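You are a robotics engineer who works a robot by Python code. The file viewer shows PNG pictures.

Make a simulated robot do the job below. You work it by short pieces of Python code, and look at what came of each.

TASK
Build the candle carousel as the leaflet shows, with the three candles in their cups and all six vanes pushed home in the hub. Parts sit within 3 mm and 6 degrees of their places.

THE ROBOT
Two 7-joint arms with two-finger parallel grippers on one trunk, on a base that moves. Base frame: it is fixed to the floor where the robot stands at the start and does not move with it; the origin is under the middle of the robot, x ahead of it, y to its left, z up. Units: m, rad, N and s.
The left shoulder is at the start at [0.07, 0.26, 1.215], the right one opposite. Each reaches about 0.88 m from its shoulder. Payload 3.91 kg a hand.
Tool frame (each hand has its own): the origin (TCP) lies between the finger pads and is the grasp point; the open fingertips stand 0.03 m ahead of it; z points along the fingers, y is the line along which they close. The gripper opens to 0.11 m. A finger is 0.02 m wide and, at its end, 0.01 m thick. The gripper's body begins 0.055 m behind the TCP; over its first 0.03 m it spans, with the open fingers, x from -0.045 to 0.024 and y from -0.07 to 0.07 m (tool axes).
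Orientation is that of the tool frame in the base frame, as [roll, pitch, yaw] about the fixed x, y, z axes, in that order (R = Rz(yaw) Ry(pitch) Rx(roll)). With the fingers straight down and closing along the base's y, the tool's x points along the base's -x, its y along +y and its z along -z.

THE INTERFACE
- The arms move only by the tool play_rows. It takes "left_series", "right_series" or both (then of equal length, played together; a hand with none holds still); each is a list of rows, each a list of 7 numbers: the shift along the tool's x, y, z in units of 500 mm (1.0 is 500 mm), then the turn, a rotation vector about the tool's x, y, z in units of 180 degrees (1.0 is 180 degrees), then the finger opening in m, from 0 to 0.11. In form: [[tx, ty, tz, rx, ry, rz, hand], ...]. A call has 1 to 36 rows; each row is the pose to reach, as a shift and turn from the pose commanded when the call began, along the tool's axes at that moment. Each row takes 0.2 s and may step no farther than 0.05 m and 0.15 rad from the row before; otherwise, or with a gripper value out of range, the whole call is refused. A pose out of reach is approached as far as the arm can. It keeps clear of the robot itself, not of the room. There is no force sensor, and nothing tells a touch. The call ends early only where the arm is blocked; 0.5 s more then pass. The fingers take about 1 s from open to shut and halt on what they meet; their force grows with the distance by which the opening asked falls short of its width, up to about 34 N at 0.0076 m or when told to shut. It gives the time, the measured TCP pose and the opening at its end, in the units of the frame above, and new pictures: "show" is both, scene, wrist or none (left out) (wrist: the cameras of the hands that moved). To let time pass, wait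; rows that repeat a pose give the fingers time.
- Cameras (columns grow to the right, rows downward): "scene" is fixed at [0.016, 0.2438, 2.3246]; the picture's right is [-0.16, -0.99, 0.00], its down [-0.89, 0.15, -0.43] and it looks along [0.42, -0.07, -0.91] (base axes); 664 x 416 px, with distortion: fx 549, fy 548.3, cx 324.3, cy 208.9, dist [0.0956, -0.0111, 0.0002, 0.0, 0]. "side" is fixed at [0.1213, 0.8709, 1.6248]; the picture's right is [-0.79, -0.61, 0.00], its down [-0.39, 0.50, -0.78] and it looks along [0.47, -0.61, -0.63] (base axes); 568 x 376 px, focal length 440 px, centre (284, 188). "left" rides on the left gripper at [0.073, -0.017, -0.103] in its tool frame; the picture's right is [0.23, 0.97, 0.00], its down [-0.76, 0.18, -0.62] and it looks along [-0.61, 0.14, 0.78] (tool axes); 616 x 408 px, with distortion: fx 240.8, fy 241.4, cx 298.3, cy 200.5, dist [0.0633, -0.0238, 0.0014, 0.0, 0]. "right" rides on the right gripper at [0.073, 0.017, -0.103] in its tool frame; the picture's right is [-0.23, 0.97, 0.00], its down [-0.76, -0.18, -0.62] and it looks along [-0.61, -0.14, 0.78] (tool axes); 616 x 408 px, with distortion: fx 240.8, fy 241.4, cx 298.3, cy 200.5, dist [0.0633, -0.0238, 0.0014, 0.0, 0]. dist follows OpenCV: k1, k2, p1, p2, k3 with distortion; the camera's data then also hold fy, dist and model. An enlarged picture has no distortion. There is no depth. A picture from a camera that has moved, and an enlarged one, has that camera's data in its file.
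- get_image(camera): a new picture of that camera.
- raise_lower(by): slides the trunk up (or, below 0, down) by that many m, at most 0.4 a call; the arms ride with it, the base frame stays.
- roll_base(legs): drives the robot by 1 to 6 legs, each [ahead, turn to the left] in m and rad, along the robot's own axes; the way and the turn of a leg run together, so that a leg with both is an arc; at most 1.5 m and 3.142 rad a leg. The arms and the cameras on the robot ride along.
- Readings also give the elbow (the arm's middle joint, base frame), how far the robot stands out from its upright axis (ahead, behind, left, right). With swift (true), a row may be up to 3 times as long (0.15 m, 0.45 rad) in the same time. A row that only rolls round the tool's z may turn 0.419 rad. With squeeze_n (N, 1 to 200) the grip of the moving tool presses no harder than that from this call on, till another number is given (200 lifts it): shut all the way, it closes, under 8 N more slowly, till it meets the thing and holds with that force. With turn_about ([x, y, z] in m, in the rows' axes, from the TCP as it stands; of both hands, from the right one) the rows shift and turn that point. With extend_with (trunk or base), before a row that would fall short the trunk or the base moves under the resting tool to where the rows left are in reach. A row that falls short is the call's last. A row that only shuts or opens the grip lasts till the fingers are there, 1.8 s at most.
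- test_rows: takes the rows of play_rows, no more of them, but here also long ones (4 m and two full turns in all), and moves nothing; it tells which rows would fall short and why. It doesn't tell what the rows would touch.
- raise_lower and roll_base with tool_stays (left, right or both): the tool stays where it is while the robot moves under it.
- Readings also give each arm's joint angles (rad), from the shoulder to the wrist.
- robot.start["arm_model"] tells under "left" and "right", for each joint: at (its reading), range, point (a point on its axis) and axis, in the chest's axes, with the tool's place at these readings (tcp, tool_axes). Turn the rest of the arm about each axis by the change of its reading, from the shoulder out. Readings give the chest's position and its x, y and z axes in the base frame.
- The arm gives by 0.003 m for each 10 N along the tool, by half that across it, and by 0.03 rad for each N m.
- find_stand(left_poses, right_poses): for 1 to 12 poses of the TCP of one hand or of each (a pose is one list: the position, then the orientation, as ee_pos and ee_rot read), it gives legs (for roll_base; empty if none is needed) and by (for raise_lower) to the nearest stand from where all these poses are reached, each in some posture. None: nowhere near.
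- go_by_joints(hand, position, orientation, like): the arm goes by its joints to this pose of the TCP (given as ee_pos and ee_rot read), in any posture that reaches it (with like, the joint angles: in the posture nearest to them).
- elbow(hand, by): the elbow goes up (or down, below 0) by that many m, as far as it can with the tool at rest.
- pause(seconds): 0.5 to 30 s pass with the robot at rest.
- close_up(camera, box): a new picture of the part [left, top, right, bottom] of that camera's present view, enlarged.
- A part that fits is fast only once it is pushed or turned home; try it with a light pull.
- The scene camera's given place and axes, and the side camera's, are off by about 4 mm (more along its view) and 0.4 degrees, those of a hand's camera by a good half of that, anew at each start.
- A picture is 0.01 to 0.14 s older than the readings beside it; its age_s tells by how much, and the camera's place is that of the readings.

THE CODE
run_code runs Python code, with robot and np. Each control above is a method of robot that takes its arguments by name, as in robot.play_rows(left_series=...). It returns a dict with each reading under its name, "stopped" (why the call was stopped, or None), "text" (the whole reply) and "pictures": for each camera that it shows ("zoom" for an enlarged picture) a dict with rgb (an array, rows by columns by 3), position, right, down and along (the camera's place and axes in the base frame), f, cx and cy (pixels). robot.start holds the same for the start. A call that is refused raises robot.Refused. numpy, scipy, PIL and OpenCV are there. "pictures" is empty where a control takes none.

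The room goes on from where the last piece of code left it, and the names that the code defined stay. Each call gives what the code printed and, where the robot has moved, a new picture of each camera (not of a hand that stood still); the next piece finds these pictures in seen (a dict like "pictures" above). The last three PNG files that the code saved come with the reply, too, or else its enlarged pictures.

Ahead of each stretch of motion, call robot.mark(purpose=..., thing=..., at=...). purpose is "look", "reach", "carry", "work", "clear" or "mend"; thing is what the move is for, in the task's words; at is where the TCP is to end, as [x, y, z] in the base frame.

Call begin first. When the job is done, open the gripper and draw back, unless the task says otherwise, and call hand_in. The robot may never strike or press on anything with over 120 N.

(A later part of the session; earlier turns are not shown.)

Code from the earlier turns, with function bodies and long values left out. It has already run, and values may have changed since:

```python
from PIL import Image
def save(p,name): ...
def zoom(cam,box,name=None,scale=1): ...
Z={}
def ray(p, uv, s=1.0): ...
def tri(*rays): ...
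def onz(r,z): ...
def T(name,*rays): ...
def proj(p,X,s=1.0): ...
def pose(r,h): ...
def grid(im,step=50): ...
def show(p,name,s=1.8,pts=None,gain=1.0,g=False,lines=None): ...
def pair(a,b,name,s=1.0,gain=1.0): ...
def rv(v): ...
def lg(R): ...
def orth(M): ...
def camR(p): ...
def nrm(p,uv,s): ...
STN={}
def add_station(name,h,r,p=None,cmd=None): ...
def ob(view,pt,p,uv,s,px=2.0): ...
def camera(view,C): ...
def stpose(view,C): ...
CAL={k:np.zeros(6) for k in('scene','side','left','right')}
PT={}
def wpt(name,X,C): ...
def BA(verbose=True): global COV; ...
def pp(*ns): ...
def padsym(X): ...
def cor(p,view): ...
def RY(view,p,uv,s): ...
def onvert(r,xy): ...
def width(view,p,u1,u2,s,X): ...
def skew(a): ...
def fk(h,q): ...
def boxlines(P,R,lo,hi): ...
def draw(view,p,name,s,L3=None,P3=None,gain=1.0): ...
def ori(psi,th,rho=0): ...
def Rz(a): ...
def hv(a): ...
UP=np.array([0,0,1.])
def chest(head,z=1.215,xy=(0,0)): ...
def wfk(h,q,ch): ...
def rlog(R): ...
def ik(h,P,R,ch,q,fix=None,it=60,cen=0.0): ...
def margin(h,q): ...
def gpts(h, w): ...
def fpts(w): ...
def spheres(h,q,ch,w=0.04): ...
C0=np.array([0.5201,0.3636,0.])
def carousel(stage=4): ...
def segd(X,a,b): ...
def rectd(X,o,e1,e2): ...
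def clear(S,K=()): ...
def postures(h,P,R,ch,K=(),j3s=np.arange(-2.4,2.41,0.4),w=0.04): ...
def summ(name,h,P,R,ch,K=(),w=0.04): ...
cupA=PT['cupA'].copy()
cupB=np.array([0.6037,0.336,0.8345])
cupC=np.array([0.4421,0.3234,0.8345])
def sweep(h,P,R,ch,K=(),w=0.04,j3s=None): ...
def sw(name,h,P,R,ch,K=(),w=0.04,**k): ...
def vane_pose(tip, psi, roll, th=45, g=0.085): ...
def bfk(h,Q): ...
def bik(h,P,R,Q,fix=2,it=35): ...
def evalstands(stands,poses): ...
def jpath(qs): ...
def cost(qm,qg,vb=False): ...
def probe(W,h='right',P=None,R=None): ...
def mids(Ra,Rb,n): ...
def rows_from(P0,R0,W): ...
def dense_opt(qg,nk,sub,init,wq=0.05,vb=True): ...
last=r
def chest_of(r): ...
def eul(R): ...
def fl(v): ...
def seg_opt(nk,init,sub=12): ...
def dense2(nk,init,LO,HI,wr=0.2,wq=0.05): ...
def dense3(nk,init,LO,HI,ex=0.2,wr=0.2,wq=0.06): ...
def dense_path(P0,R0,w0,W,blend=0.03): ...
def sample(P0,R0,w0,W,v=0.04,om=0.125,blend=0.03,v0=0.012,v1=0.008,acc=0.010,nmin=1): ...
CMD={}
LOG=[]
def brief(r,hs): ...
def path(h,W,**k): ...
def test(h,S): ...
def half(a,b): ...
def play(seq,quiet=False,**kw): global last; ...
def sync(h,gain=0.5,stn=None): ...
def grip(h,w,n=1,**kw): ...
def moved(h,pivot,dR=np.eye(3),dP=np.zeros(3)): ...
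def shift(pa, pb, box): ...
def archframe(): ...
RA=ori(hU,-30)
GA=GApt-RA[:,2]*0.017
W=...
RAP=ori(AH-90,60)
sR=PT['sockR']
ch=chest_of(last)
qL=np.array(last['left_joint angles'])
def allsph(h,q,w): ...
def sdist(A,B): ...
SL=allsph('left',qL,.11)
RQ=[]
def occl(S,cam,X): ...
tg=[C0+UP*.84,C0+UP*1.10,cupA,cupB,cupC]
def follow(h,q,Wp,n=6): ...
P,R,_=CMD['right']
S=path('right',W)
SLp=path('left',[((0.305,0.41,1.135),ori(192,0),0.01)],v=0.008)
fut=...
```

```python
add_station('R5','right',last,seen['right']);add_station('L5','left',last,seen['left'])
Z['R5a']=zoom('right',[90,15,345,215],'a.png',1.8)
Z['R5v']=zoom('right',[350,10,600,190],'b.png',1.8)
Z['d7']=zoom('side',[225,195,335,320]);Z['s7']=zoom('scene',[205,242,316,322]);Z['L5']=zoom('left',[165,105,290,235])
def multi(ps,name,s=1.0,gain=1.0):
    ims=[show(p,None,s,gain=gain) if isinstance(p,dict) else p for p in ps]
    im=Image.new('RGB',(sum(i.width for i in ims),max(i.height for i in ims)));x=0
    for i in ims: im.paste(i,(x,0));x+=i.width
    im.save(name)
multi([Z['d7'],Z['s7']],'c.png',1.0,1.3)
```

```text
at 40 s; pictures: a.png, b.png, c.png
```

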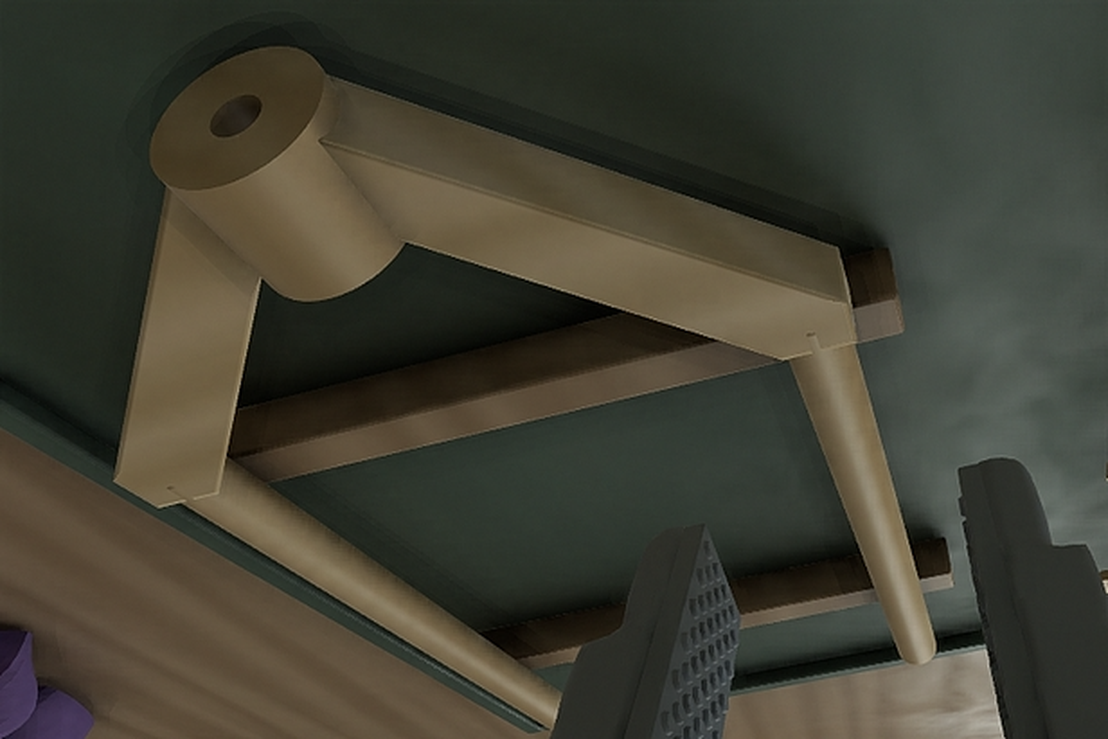

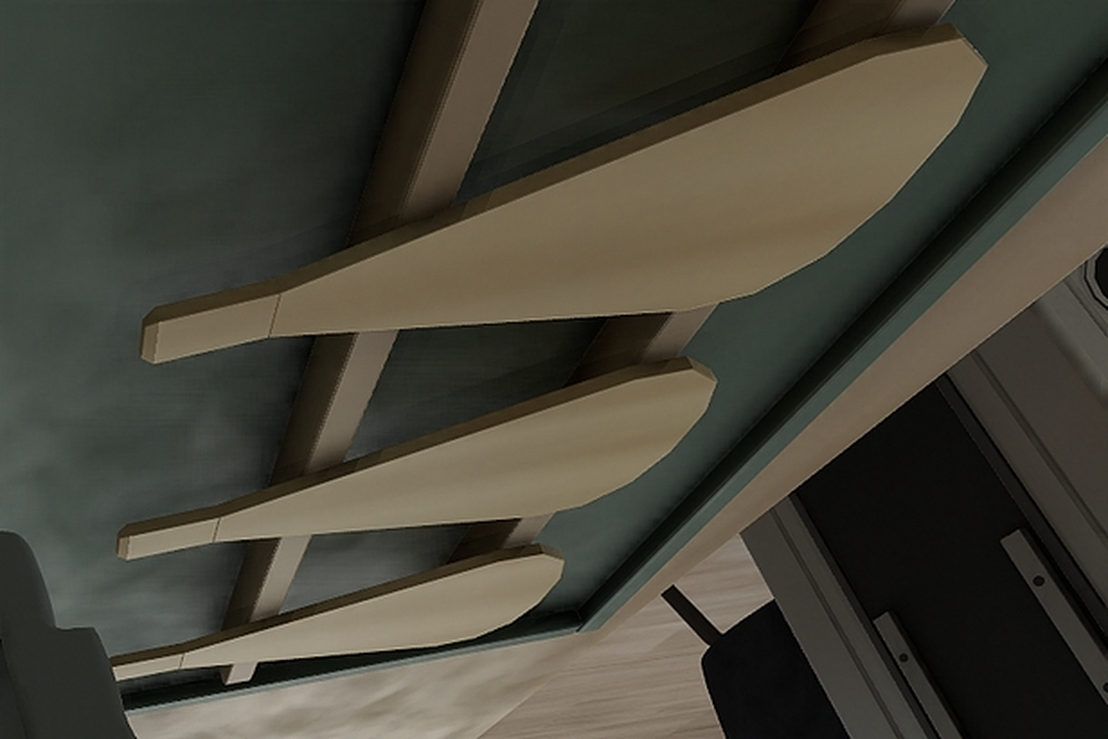

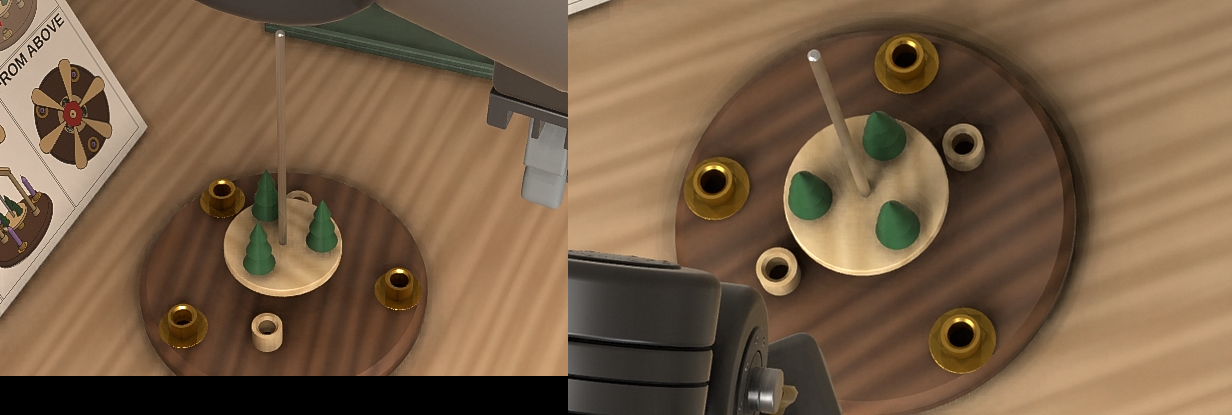

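```python
ob('R5','roofN',Z['R5a'],(848,302),1.8,3);ob('R5','roofF',Z['R5a'],(114,482),1.8,3)
ob('R5','V4',Z['R5v'],(148,344),1.8,3);ob('R5','V5',Z['R5v'],(122,548),1.8,3)
ob('R5','legN',Z['R5a'],(917,652),1.8,4)
ob('side','top',Z['d7'],(280.5,33),1.0,1);ob('scene','top',Z['s7'],(814-568,54.5),1.0,1)
ob('scene','cupC',Z['s7'],(961-568,331),1.0,1)
s=BA();pp('top','bear','legN','legF','V4','V5','roofN','roofF','Rpada')
mid,ey,eu=archframe()
zt=PT['legN'][2]
X=RY('R5',Z['R5a'],(236,116),1.8);Bt=onz(X,zt);print('boss top',Bt,(Bt-mid)@eu,(Bt-mid)@ey,'bore D',width('R5',Z['R5a'],(211,127),(262,105),1.8,Bt))
zv=PT['V4'][2]+0.0003
out=[onz(RY('R5',Z['R5v'],q,1.8),zv) for q in[(157,322),(156,363),(280,293),(270,336),(877,58),(963,39),(988,66),(953,131),(891,200),(826,255),(755,293),(685,309)]]
o0=(out[0]+out[1])/2;a=hv(19.3);b=np.cross(UP,a)
print(np.array([[(o0-x)@a,(x-o0)@b] for x in out])*1000)
print('thick',onvert(RY('R5',Z['R5v'],(952,24),1.8),out[5])-out[5],onvert(RY('R5',Z['R5v'],(272,278),1.8),out[2])-out[2])
print('rail1 top',[((o0-onz(RY('R5',Z['R5v'],q,1.8),zv-0.004))@a*1000).round(1) for q in[(357,335),(397,332),(670,314),(715,306)]])
x=onz(RY('R5',Z['R5v'],(357,335),1.8),zv-0.004);print('floor',onvert(RY('R5',Z['R5v'],(315,337),1.8),x))
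```

```text
rms 0.551383647091568
  big R1 shfoot [0.4 2.8]
scene [-0.8  0.6  2.3  2.2 -3.2 -1. ] +- [2.7 2.4 1.5 1.5 1.6 0.9]
side [ 3.1 -3.   1.4  3.4  2.7  4.9] +- [1.5 1.8 2.  1.5 1.2 1.2]
left [-1.1 -1.5  1.7 -2.3  0.4  0. ] +- [0.3 0.6 0.7 1.7 1.3 1.1]
right [ 0.8 -1.5  1.  -1.1 -0.4  1.2] +- [0.2 0.5 0.7 1.3 1.  1. ]
top [0.52   0.3637 1.0631] [0.9 0.7 1.5]
bear [0.5199 0.3636 0.8439] [0.5 0.5 1. ]
legN [0.5869 0.047  0.8277] [0.6 0.6 1. ]
legF [0.6996 0.0871 0.8277] [0.6 0.5 1. ]
V4 [ 0.5779 -0.0939  0.8226] [0.5 0.4 0.8]
V5 [ 0.5586 -0.0393  0.8226] [0.5 0.4 0.8]
roofN [ 0.6305 -0.0985  0.8319] [0.5 0.5 0.9]
roofF [ 0.7564 -0.0543  0.8325] [0.6 0.5 0.9]
Rpada [ 0.01   -0.0551  0.0283] [0.1 0.2 0.8]
boss top [ 0.7089 -0.1213  0.8277] 0.19943666439747534 -0.0012140141027485137 bore D 0.006719177895157214
[[ -0.3782  -4.4565]
 [  0.3782   4.4565]
 [ 17.9272  -4.4727]
 [ 18.2108   4.274 ]
 [ 88.064  -20.7488]
 [ 98.048  -20.4088]
 [104.8582 -15.1156]
 [108.0899  -5.1757]
 [107.8629   5.6976]
 [104.9117  14.7121]
 [ 97.9185  20.1114]
 [ 87.5022  20.2366]]
thick [-0.     -0.0001 -0.0028] [ 0.0002  0.0002 -0.0033]
rail1 top [np.float64(35.2), np.float64(42.0), np.float64(89.7), np.float64(97.1)]
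floor [ 0.5429 -0.089   0.8153]
at 40 s; pictures: none, as the robot has not moved
```

```python
def onplane(r,p,n): o,d=r;return o+d*((np.array(p)-o)@n)/(d@n)
x=onz(RY('R5',Z['R5v'],(357,335),1.8),zv-0.003);print('floor',onplane(RY('R5',Z['R5v'],(315,337),1.8),x,a),onplane(RY('R5',Z['R5v'],(385,130),1.8),x,a))
sync('right',0.8,'R5');sync('left',0.8,'L5')
eu=(Bt-mid);eu[2]=0;eu/=np.linalg.norm(eu);eu=(eu+archframe()[2]);eu/=np.linalg.norm(eu);hU=np.degrees(np.arctan2(eu[1],eu[0]));print(hU)
# leg axis at the grip, from the close view
print(onz(RY('R5',Z['R5a'],(846,430),1.8),zt)-PT['legN'],np.cross(onz(RY('R5',Z['R5a'],(846,430),1.8),zt)-PT['legN'],eu))
RA=ori(hU,-30);GApt=PT['legN']+eu*0.112;GA=GApt-RA[:,2]*0.018
robot.mark(purpose='reach',thing='arch',at=fl(GA))
S=path('right',[(GA,RA,0.032)],v=0.02)
play({'right':S+[(GA,RA,0.0)]})
```

```text
floor [ 0.5355 -0.0815  0.8073] [ 0.5489 -0.1197  0.8078]
-70.60379958483304
[ 0.0386 -0.1086  0.    ] [ 0.      0.     -0.0003]
t 42.4 stopped None ["right joints allow a turn about the tool's z of: [2.967, -3.665]"]
  right [ 0.6246 -0.0675  0.8437] dP [-2.5 -0.4  0.5] dR [-1.7 -0.  -2.4] w 0.0105 q [ 1.3   0.92 -1.96  1.21 -0.78  0.54  0.35] elb [ 0.47 -0.25  1.22]
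at 42 s; pictures: scene, right, side
```

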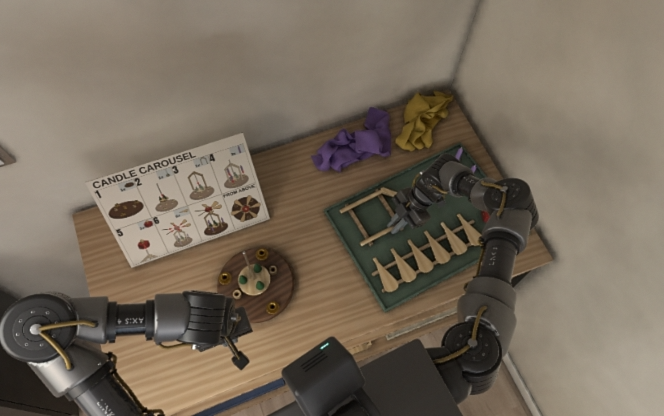

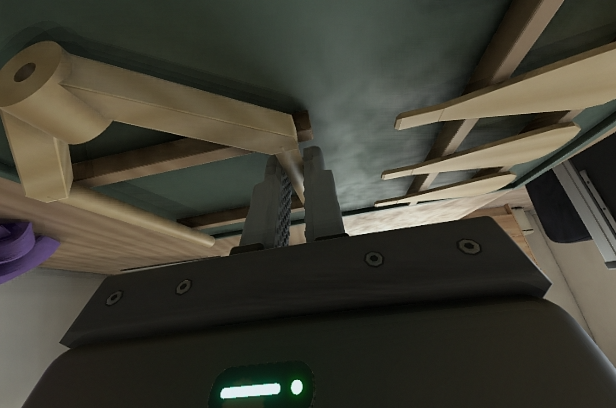

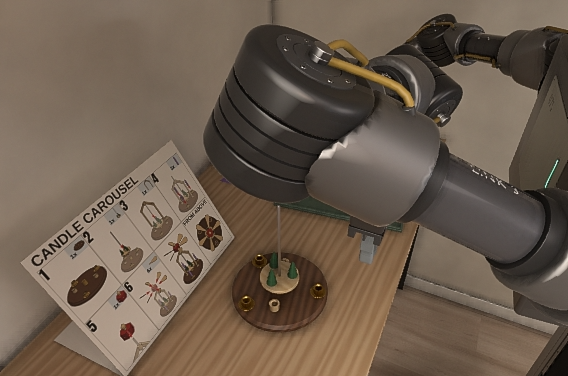

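```python
add_station('R6','right',last,seen['right'])
Z['R6a']=zoom('right',[0,30,330,255]);Z['R6v']=zoom('right',[370,40,616,215])
# take back most of the last correction of my pose estimate (it followed one noisy reading)
e=[l for l in LOG if l[0]=='right'][-2];P5,R5_=stpose('R5',CAL)
dRs=rv(0.8*lg(R5_@e[2].T));dPs=0.8*(P5-e[1]);print(dPs*1000)
CMD['right'][0]=CMD['right'][0]-0.8*dPs;CMD['right'][1]=rv(-0.8*lg(dRs))@CMD['right'][1]
P6,R6_=stpose('R6',CAL)
sR=PT['sockR'];sL=PT['sockL'];AH=np.degrees(np.arctan2(*(sL-sR)[1::-1]));print(AH,np.linalg.norm(sL-sR))
RAP=ori(AH-90,60)
def archpose(zend): return np.r_[sR[:2],zend+0.112]-RAP[:,2]*0.018
W=[(GA+UP*0.09,RA,0,0.05),((0.60,0.05,1.10),RA@rv(lg(RA.T@RAP)*0.55),0,0.1),(archpose(1.095)-hv(AH)*0.09,RAP,0,0.05),(archpose(1.095),RAP,0,0.025),(archpose(1.03),RAP,0,0.02),(archpose(0.897),RAP,0)]
S=path('right',W,v=0.04,v0=0.008);print(len(S))
# clearance of the carried arch to the shaft, the trees and the tray
mid,ey,_=archframe();n_=np.cross(ey,eu)
AP=[mid+s*0.06*ey+t*eu for s in(-1,1) for t in np.linspace(0,.155,12)]+[mid+s*0.06*(1-t)*ey+(0.155+0.035*t)*eu for s in(-1,1) for t in np.linspace(0,1,6)]
AT=(np.array(AP)-GA)@RA
KS=[(C0+UP*.83,C0+UP*1.063,.003),(C0+UP*.85,C0+UP*.87,.036)]
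for P,R,_ in S[::2]:
    X=P+AT@R.T;print(round(X[:,2].min(),3),round(min((segd(X,a,b)-k-.0055).min() for a,b,k in KS),3),round(sdist(np.c_[X,np.full(len(X),.006)],allsph('left',np.array(last['left_joint angles']),.01)),3),end=' | ')
test('right',S)
show(Z['R6a'],'a.png');show(Z['R6v'],'b.png')
```

```text
[0.8301 0.308  0.036 ]
116.61307044969863 0.11934725750096316
31
0.837 0.282 0.516 | 0.882 0.282 0.493 | 0.931 0.267 0.457 | 0.947 0.239 0.433 | 0.964 0.217 0.395 | 0.981 0.186 0.355 | 0.999 0.155 0.319 | 1.017 0.123 0.285 | 1.037 0.088 0.255 | 1.061 0.058 0.224 | 1.088 0.032 0.188 | 1.094 0.045 0.141 | 1.024 0.051 0.139 | 0.959 0.051 0.164 | 0.916 0.03 0.176 | 0.897 0.012 0.182 | every row is in reach
at 42 s; pictures: scene, side, a.png, b.png
```

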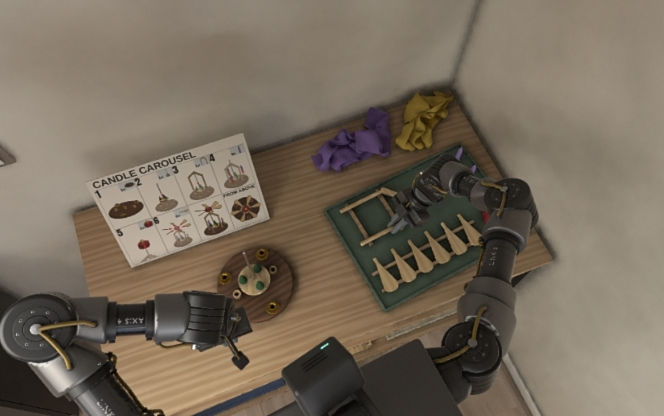

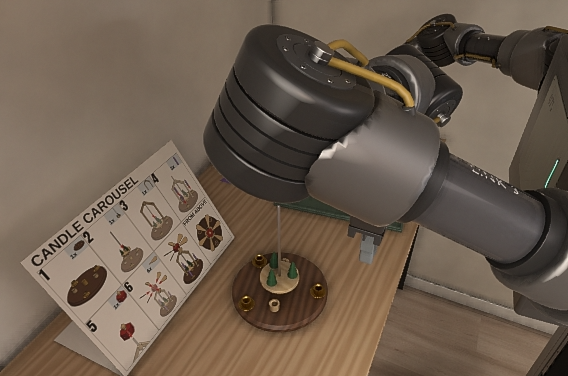

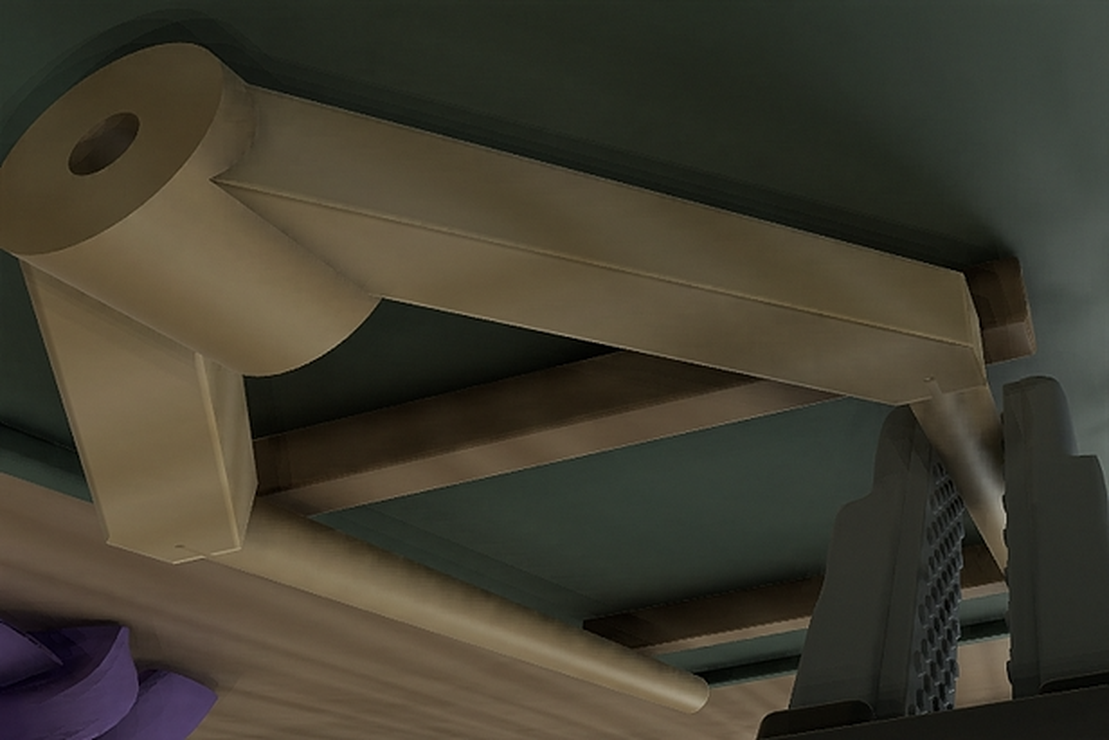

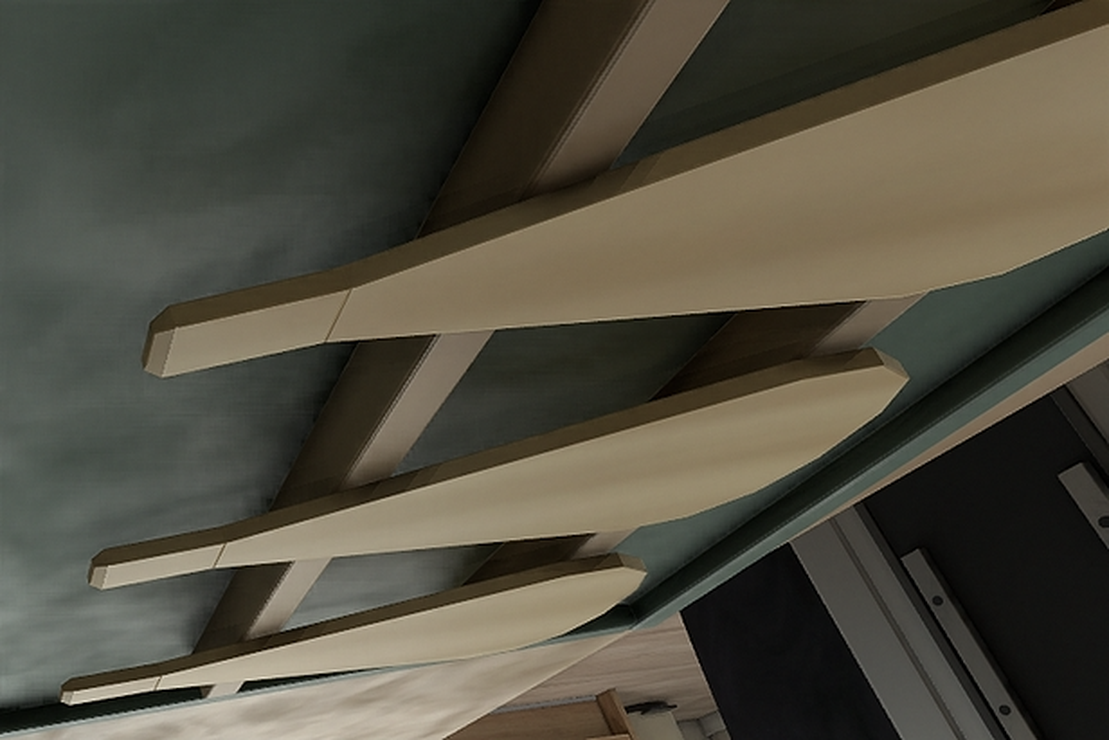

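```python
for n,q in dict(V4=(158,351),V5=(99,577),V6=(69,696)).items(): ob('R6',n,Z['R6v'],q,1.8,4)
robot.mark(purpose='carry',thing='arch',at=fl(archpose(0.82)))
play({'right':S})
add_station('R7','right',last,robot.get_image(camera='right')['pictures']['right'])
Z['R7a']=zoom('right',[0,30,330,255],'a.png',1.8)
Z['d8']=zoom('side',[225,195,335,320],'b.png',1.8)
Z['L8']=zoom('left',[165,115,290,235],'c.png',1.8)
```

```text
t 49.3 stopped None ["right joints allow a turn about the tool's z of: [2.094, -3.84]"]
  right [0.5325 0.3045 1.0166] dP [-0.2  1.2 -1.4] dR [ 2.  -1.   0.8] w 0.0105 q [ 1.8  -0.31 -2.45  2.05 -1.4  -1.04  0.93] elb [0.45 0.19 1.36]
at 49 s; pictures: scene, right, side, a.png, b.png, c.png
```

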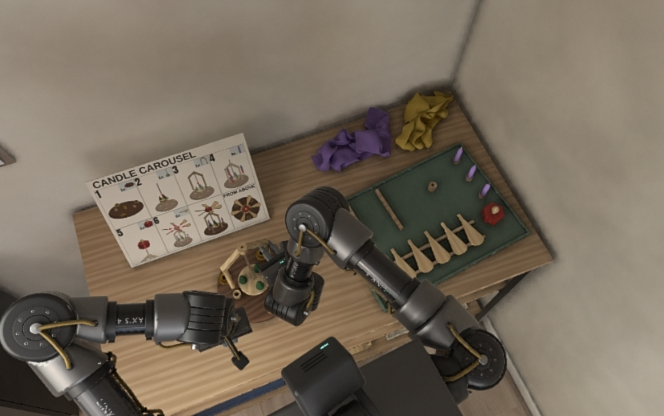

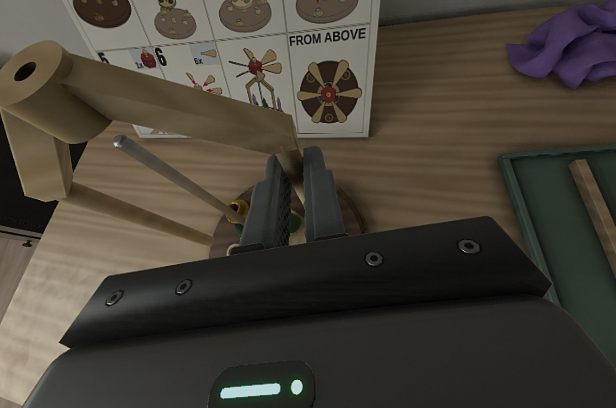

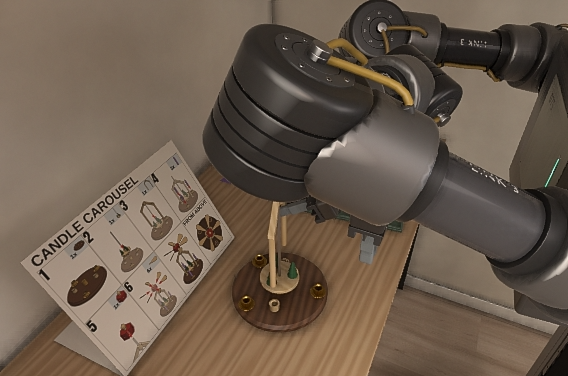

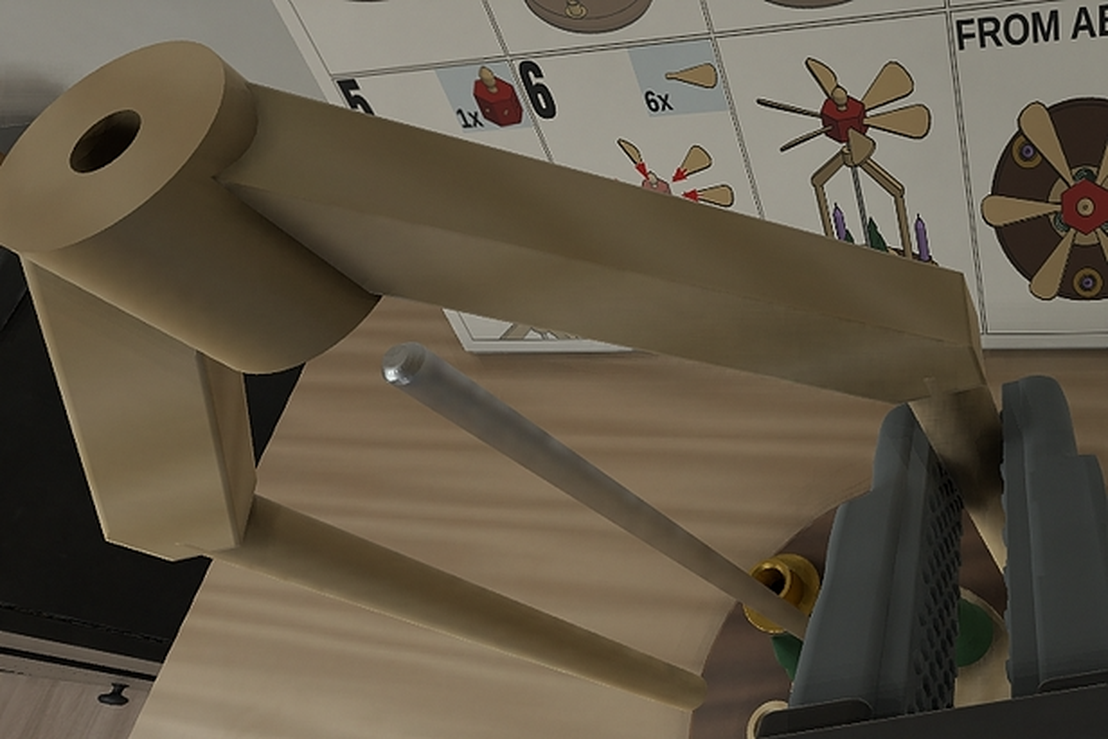

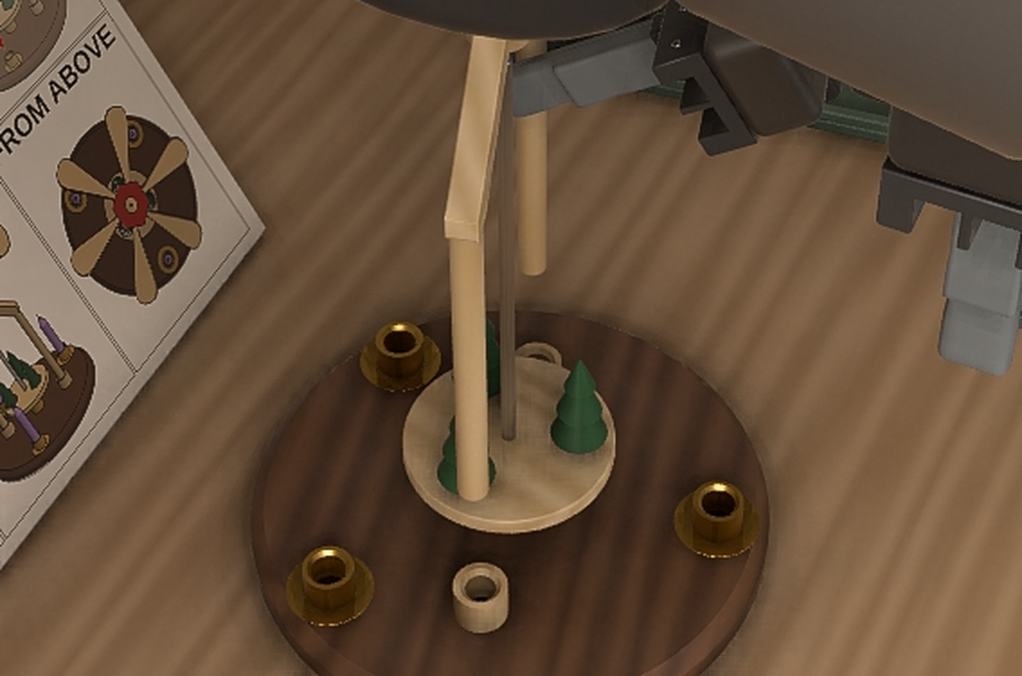

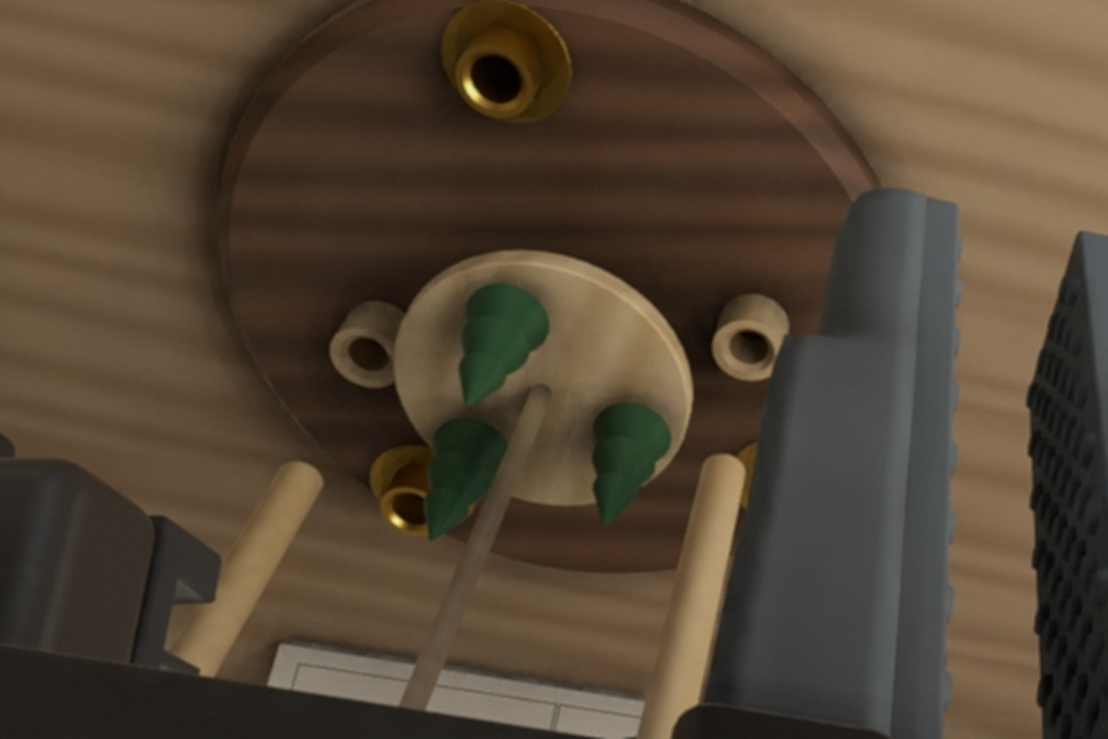

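```python
Z['s8']=zoom('scene',[195,230,306,305],'a.png',1.6)
add_station('L8','left',last,Z['L8']);STN['L8']['P']=(STN['L8']['P']+stpose('L5',CAL)[0])/2;STN['L8']['R']=orth(STN['L8']['R']+stpose('L5',CAL)[1])
for n,q in dict(sockR=(364,356),sockL=(747,351),cupC=(492,80),cupB=(406,511)).items(): ob('L8',n,Z['L8'],q,1.8,2)
ob('R7','top',Z['R7a'],(401,361),1.8,2);ob('R7','cupA',Z['R7a'],(771,577),1.8,4)
s=BA();pp('top','sockL','sockR','Rpada')
```

```text
rms 0.558981766033693
  big R1 shfoot [0.3 2.8]
scene [-1.5  1.   2.4  2.4 -2.7 -0.8] +- [2.6 2.4 1.4 1.5 1.6 0.9]
side [ 3.5 -3.8  1.   3.   2.5  5.1] +- [1.4 1.7 1.9 1.4 1.2 1.1]
left [-1.1 -1.3  1.5 -1.9  0.5  0.2] +- [0.2 0.6 0.7 1.6 1.2 1.1]
right [ 0.7 -1.3  0.8 -1.  -0.4  1.4] +- [0.2 0.5 0.6 1.3 1.  1. ]
top [0.5194 0.3637 1.0644] [0.6 0.6 0.8]
sockL [0.4932 0.417  0.8364] [0.5 0.5 0.8]
sockR [0.5465 0.3102 0.8363] [0.4 0.4 0.8]
Rpada [ 0.01   -0.0551  0.028 ] [0.1 0.2 0.7]
at 49 s; pictures: a.png
```

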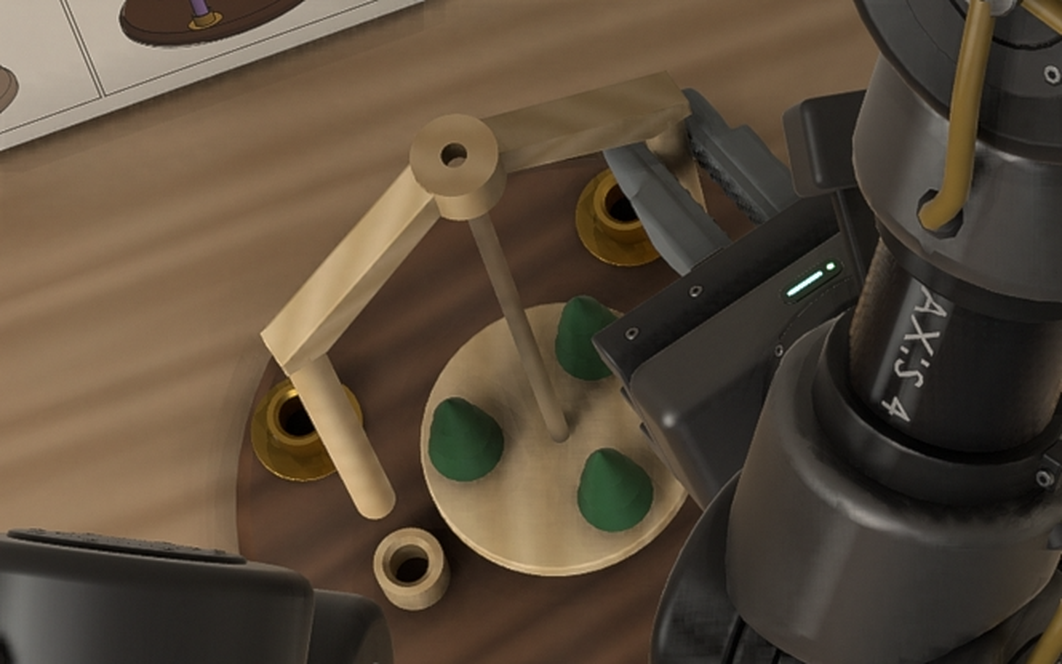

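```python
bt=T('boss top',RY('scene',Z['s8'],(454,154),1.6),RY('R7',Z['R7a'],(105,141),1.8))
lL=T('left leg end',RY('side',Z['d8'],(474,489.5),1.8),RY('L8',Z['L8'],(721,471),1.8),RY('scene',Z['s8'],(375,500),1.6))
lR=T('right leg end',RY('side',Z['d8'],(534,266.5),1.8),RY('L8',Z['L8'],(298,479),1.8))
print('boss-top',(bt-PT['top'])*1000,'L',(lL-PT['sockL'])*1000,'R',(lR-PT['sockR'])*1000,np.linalg.norm(lL-lR))
P7,R7_=stpose('R7',CAL);P6,R6_=stpose('R6',CAL)
for n,X in(('legF',PT['legF']),('legN',PT['legN']),('Bt',Bt)): print(n,P7+R7_@(R6_.T@(X-P6)))
print(P7-CMD['right'][0],lg(R7_@CMD['right'][1].T))
```

```text
boss top [0.5213 0.3645 1.0946] [0.1 0.1]
left leg end [0.4943 0.4183 0.8973] [0.6 0.6 0.1]
right leg end [0.5465 0.312  0.8985] [0.6 0.6]
boss-top [ 1.9581  0.7355 30.2823] L [ 1.0859  1.3505 60.9165] R [-0.0519  1.7906 62.1661] 0.11848757857518542
legF [0.4935 0.4182 0.8958]
legN [0.547  0.3114 0.8964]
Bt [0.5206 0.365  1.0955]
[ 0.0006  0.0005 -0.0014] [ 0.0005 -0.0008  0.0002]
at 49 s; pictures: none, as the robot has not moved
```

```python
piv=(lL+lR)/2;dR=rv([0,-0.004,0]);dP=np.array([-0.0006,-0.0013,0])
a=moved('right',piv,dR,dP-UP*0.008);b=moved('right',piv,dR,dP-UP*0.055)
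S=path('right',[(*a,0.004),b],v=0.008,v1=0.004)
if test('right',S+[moved('right',piv,dR,dP-UP*0.085)]):
    robot.mark(purpose='carry',thing='arch',at=fl(b[0]-UP*0.022))
    play({'right':S})
    Z['d9']=zoom('side',[240,255,320,320],'a.png',1.8)
    Z['L9']=zoom('left',[180,140,283,208],'b.png',1.8)
    Z['R9']=zoom('right',[0,30,330,255],'c.png',1.8)
```

```text
every row is in reach
t 51.2 stopped None ["right joints allow a turn about the tool's z of: [2.094, -3.84]"]
  right [0.5309 0.3019 0.9617] dP [-0.7 -0.1 -1.3] dR [ 2.4  3.2 -0.4] w 0.0105 q [ 1.65 -0.3  -2.49  1.93 -1.41 -1.13  0.89] elb [0.46 0.19 1.3 ]
at 51 s; pictures: scene, right, side, a.png, b.png, c.png
```

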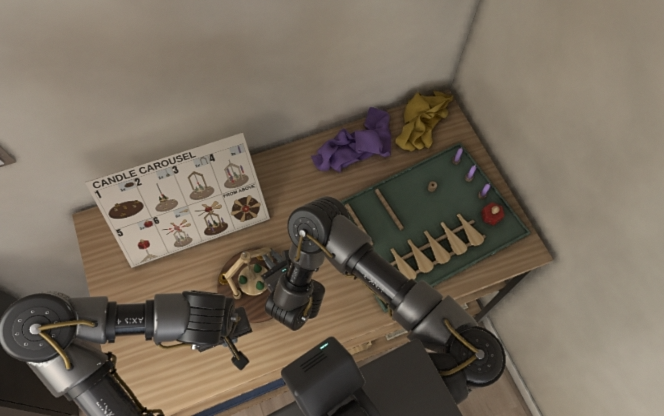

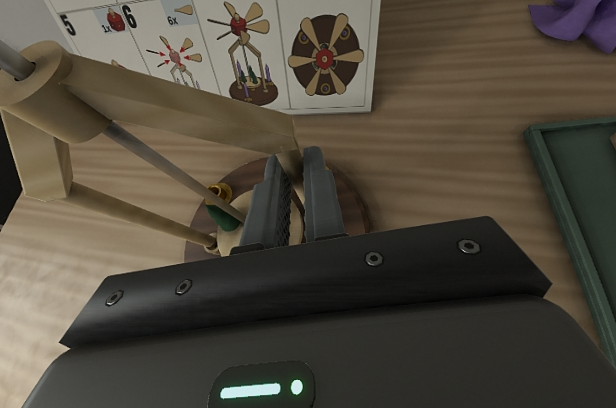

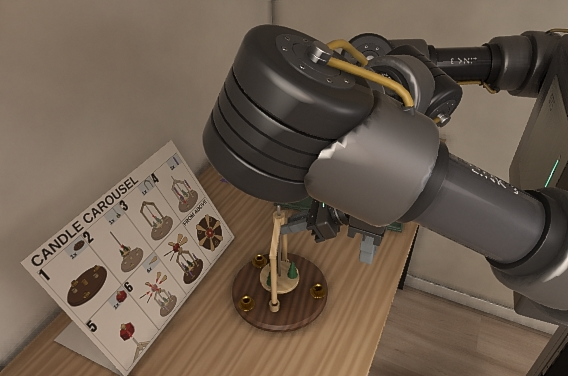

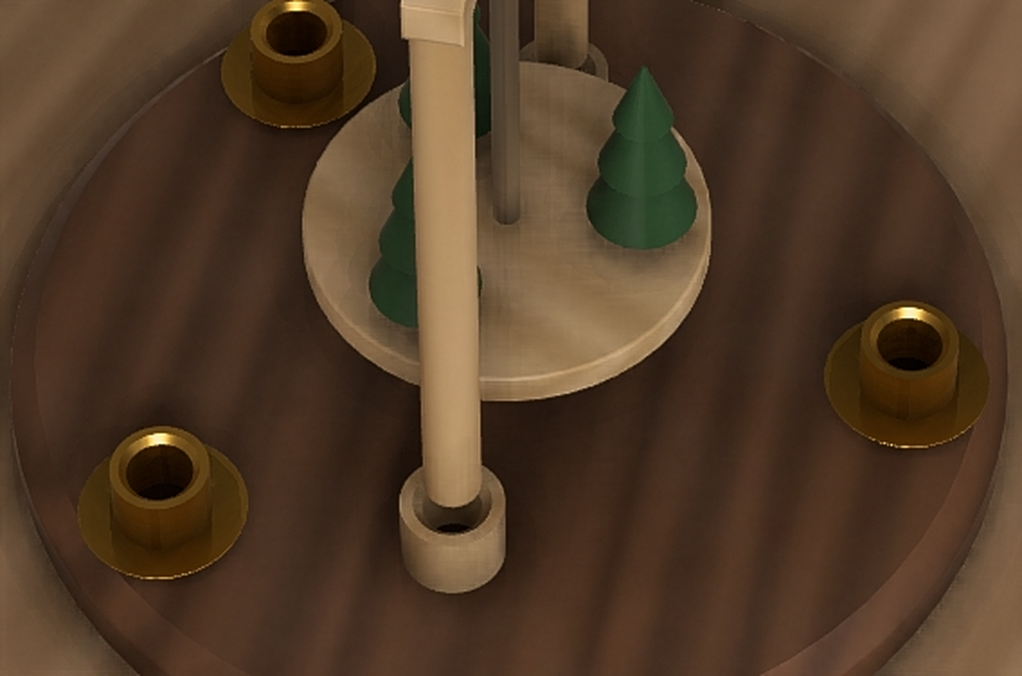

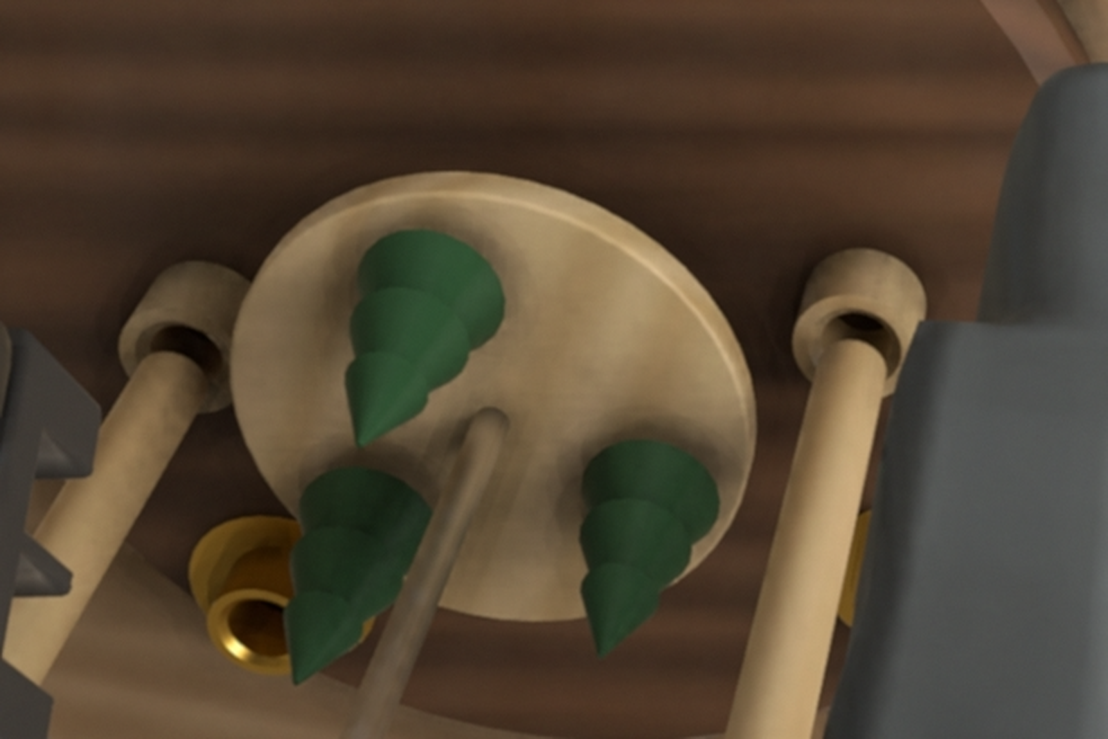

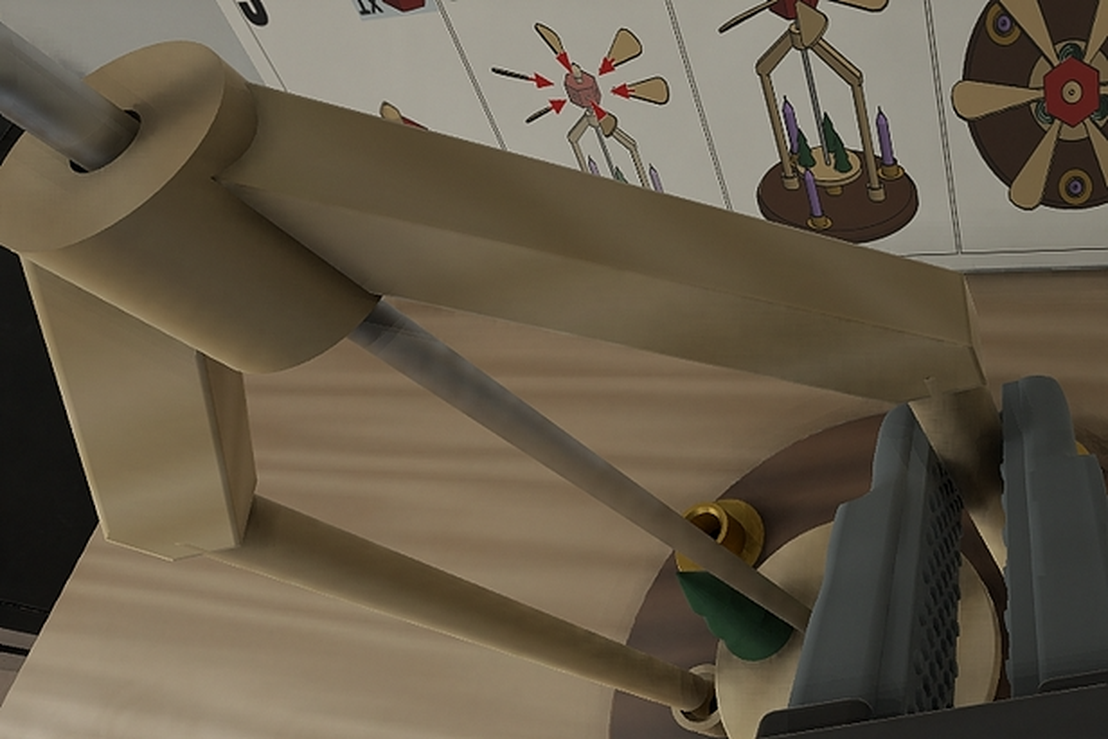

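```python
robot.mark(purpose='work',thing='arch',at=fl(CMD['right'][0]-UP*0.024))
play({'right':path('right',[moved('right',piv,dP=-UP*0.024)],v=0.005,v1=0.002)})
Z['d10']=zoom('side',[235,200,325,320],'a.png',1.8)
Z['L10']=zoom('left',[180,140,283,208],'b.png',1.8)
Z['R10']=zoom('right',[0,30,330,255],'c.png',1.8)
```

```text
t 52.8 stopped None ["right joints allow a turn about the tool's z of: [5.411, -3.84]"]
  right [0.5301 0.3019 0.942 ] dP [-1.5 -0.1  3. ] dR [ 5.  -6.7  1. ] w 0.0105 q [ 1.53 -0.21 -2.4   1.87 -1.46 -1.22  0.77] elb [0.48 0.16 1.26]
at 53 s; pictures: scene, right, side, a.png, b.png, c.png
```

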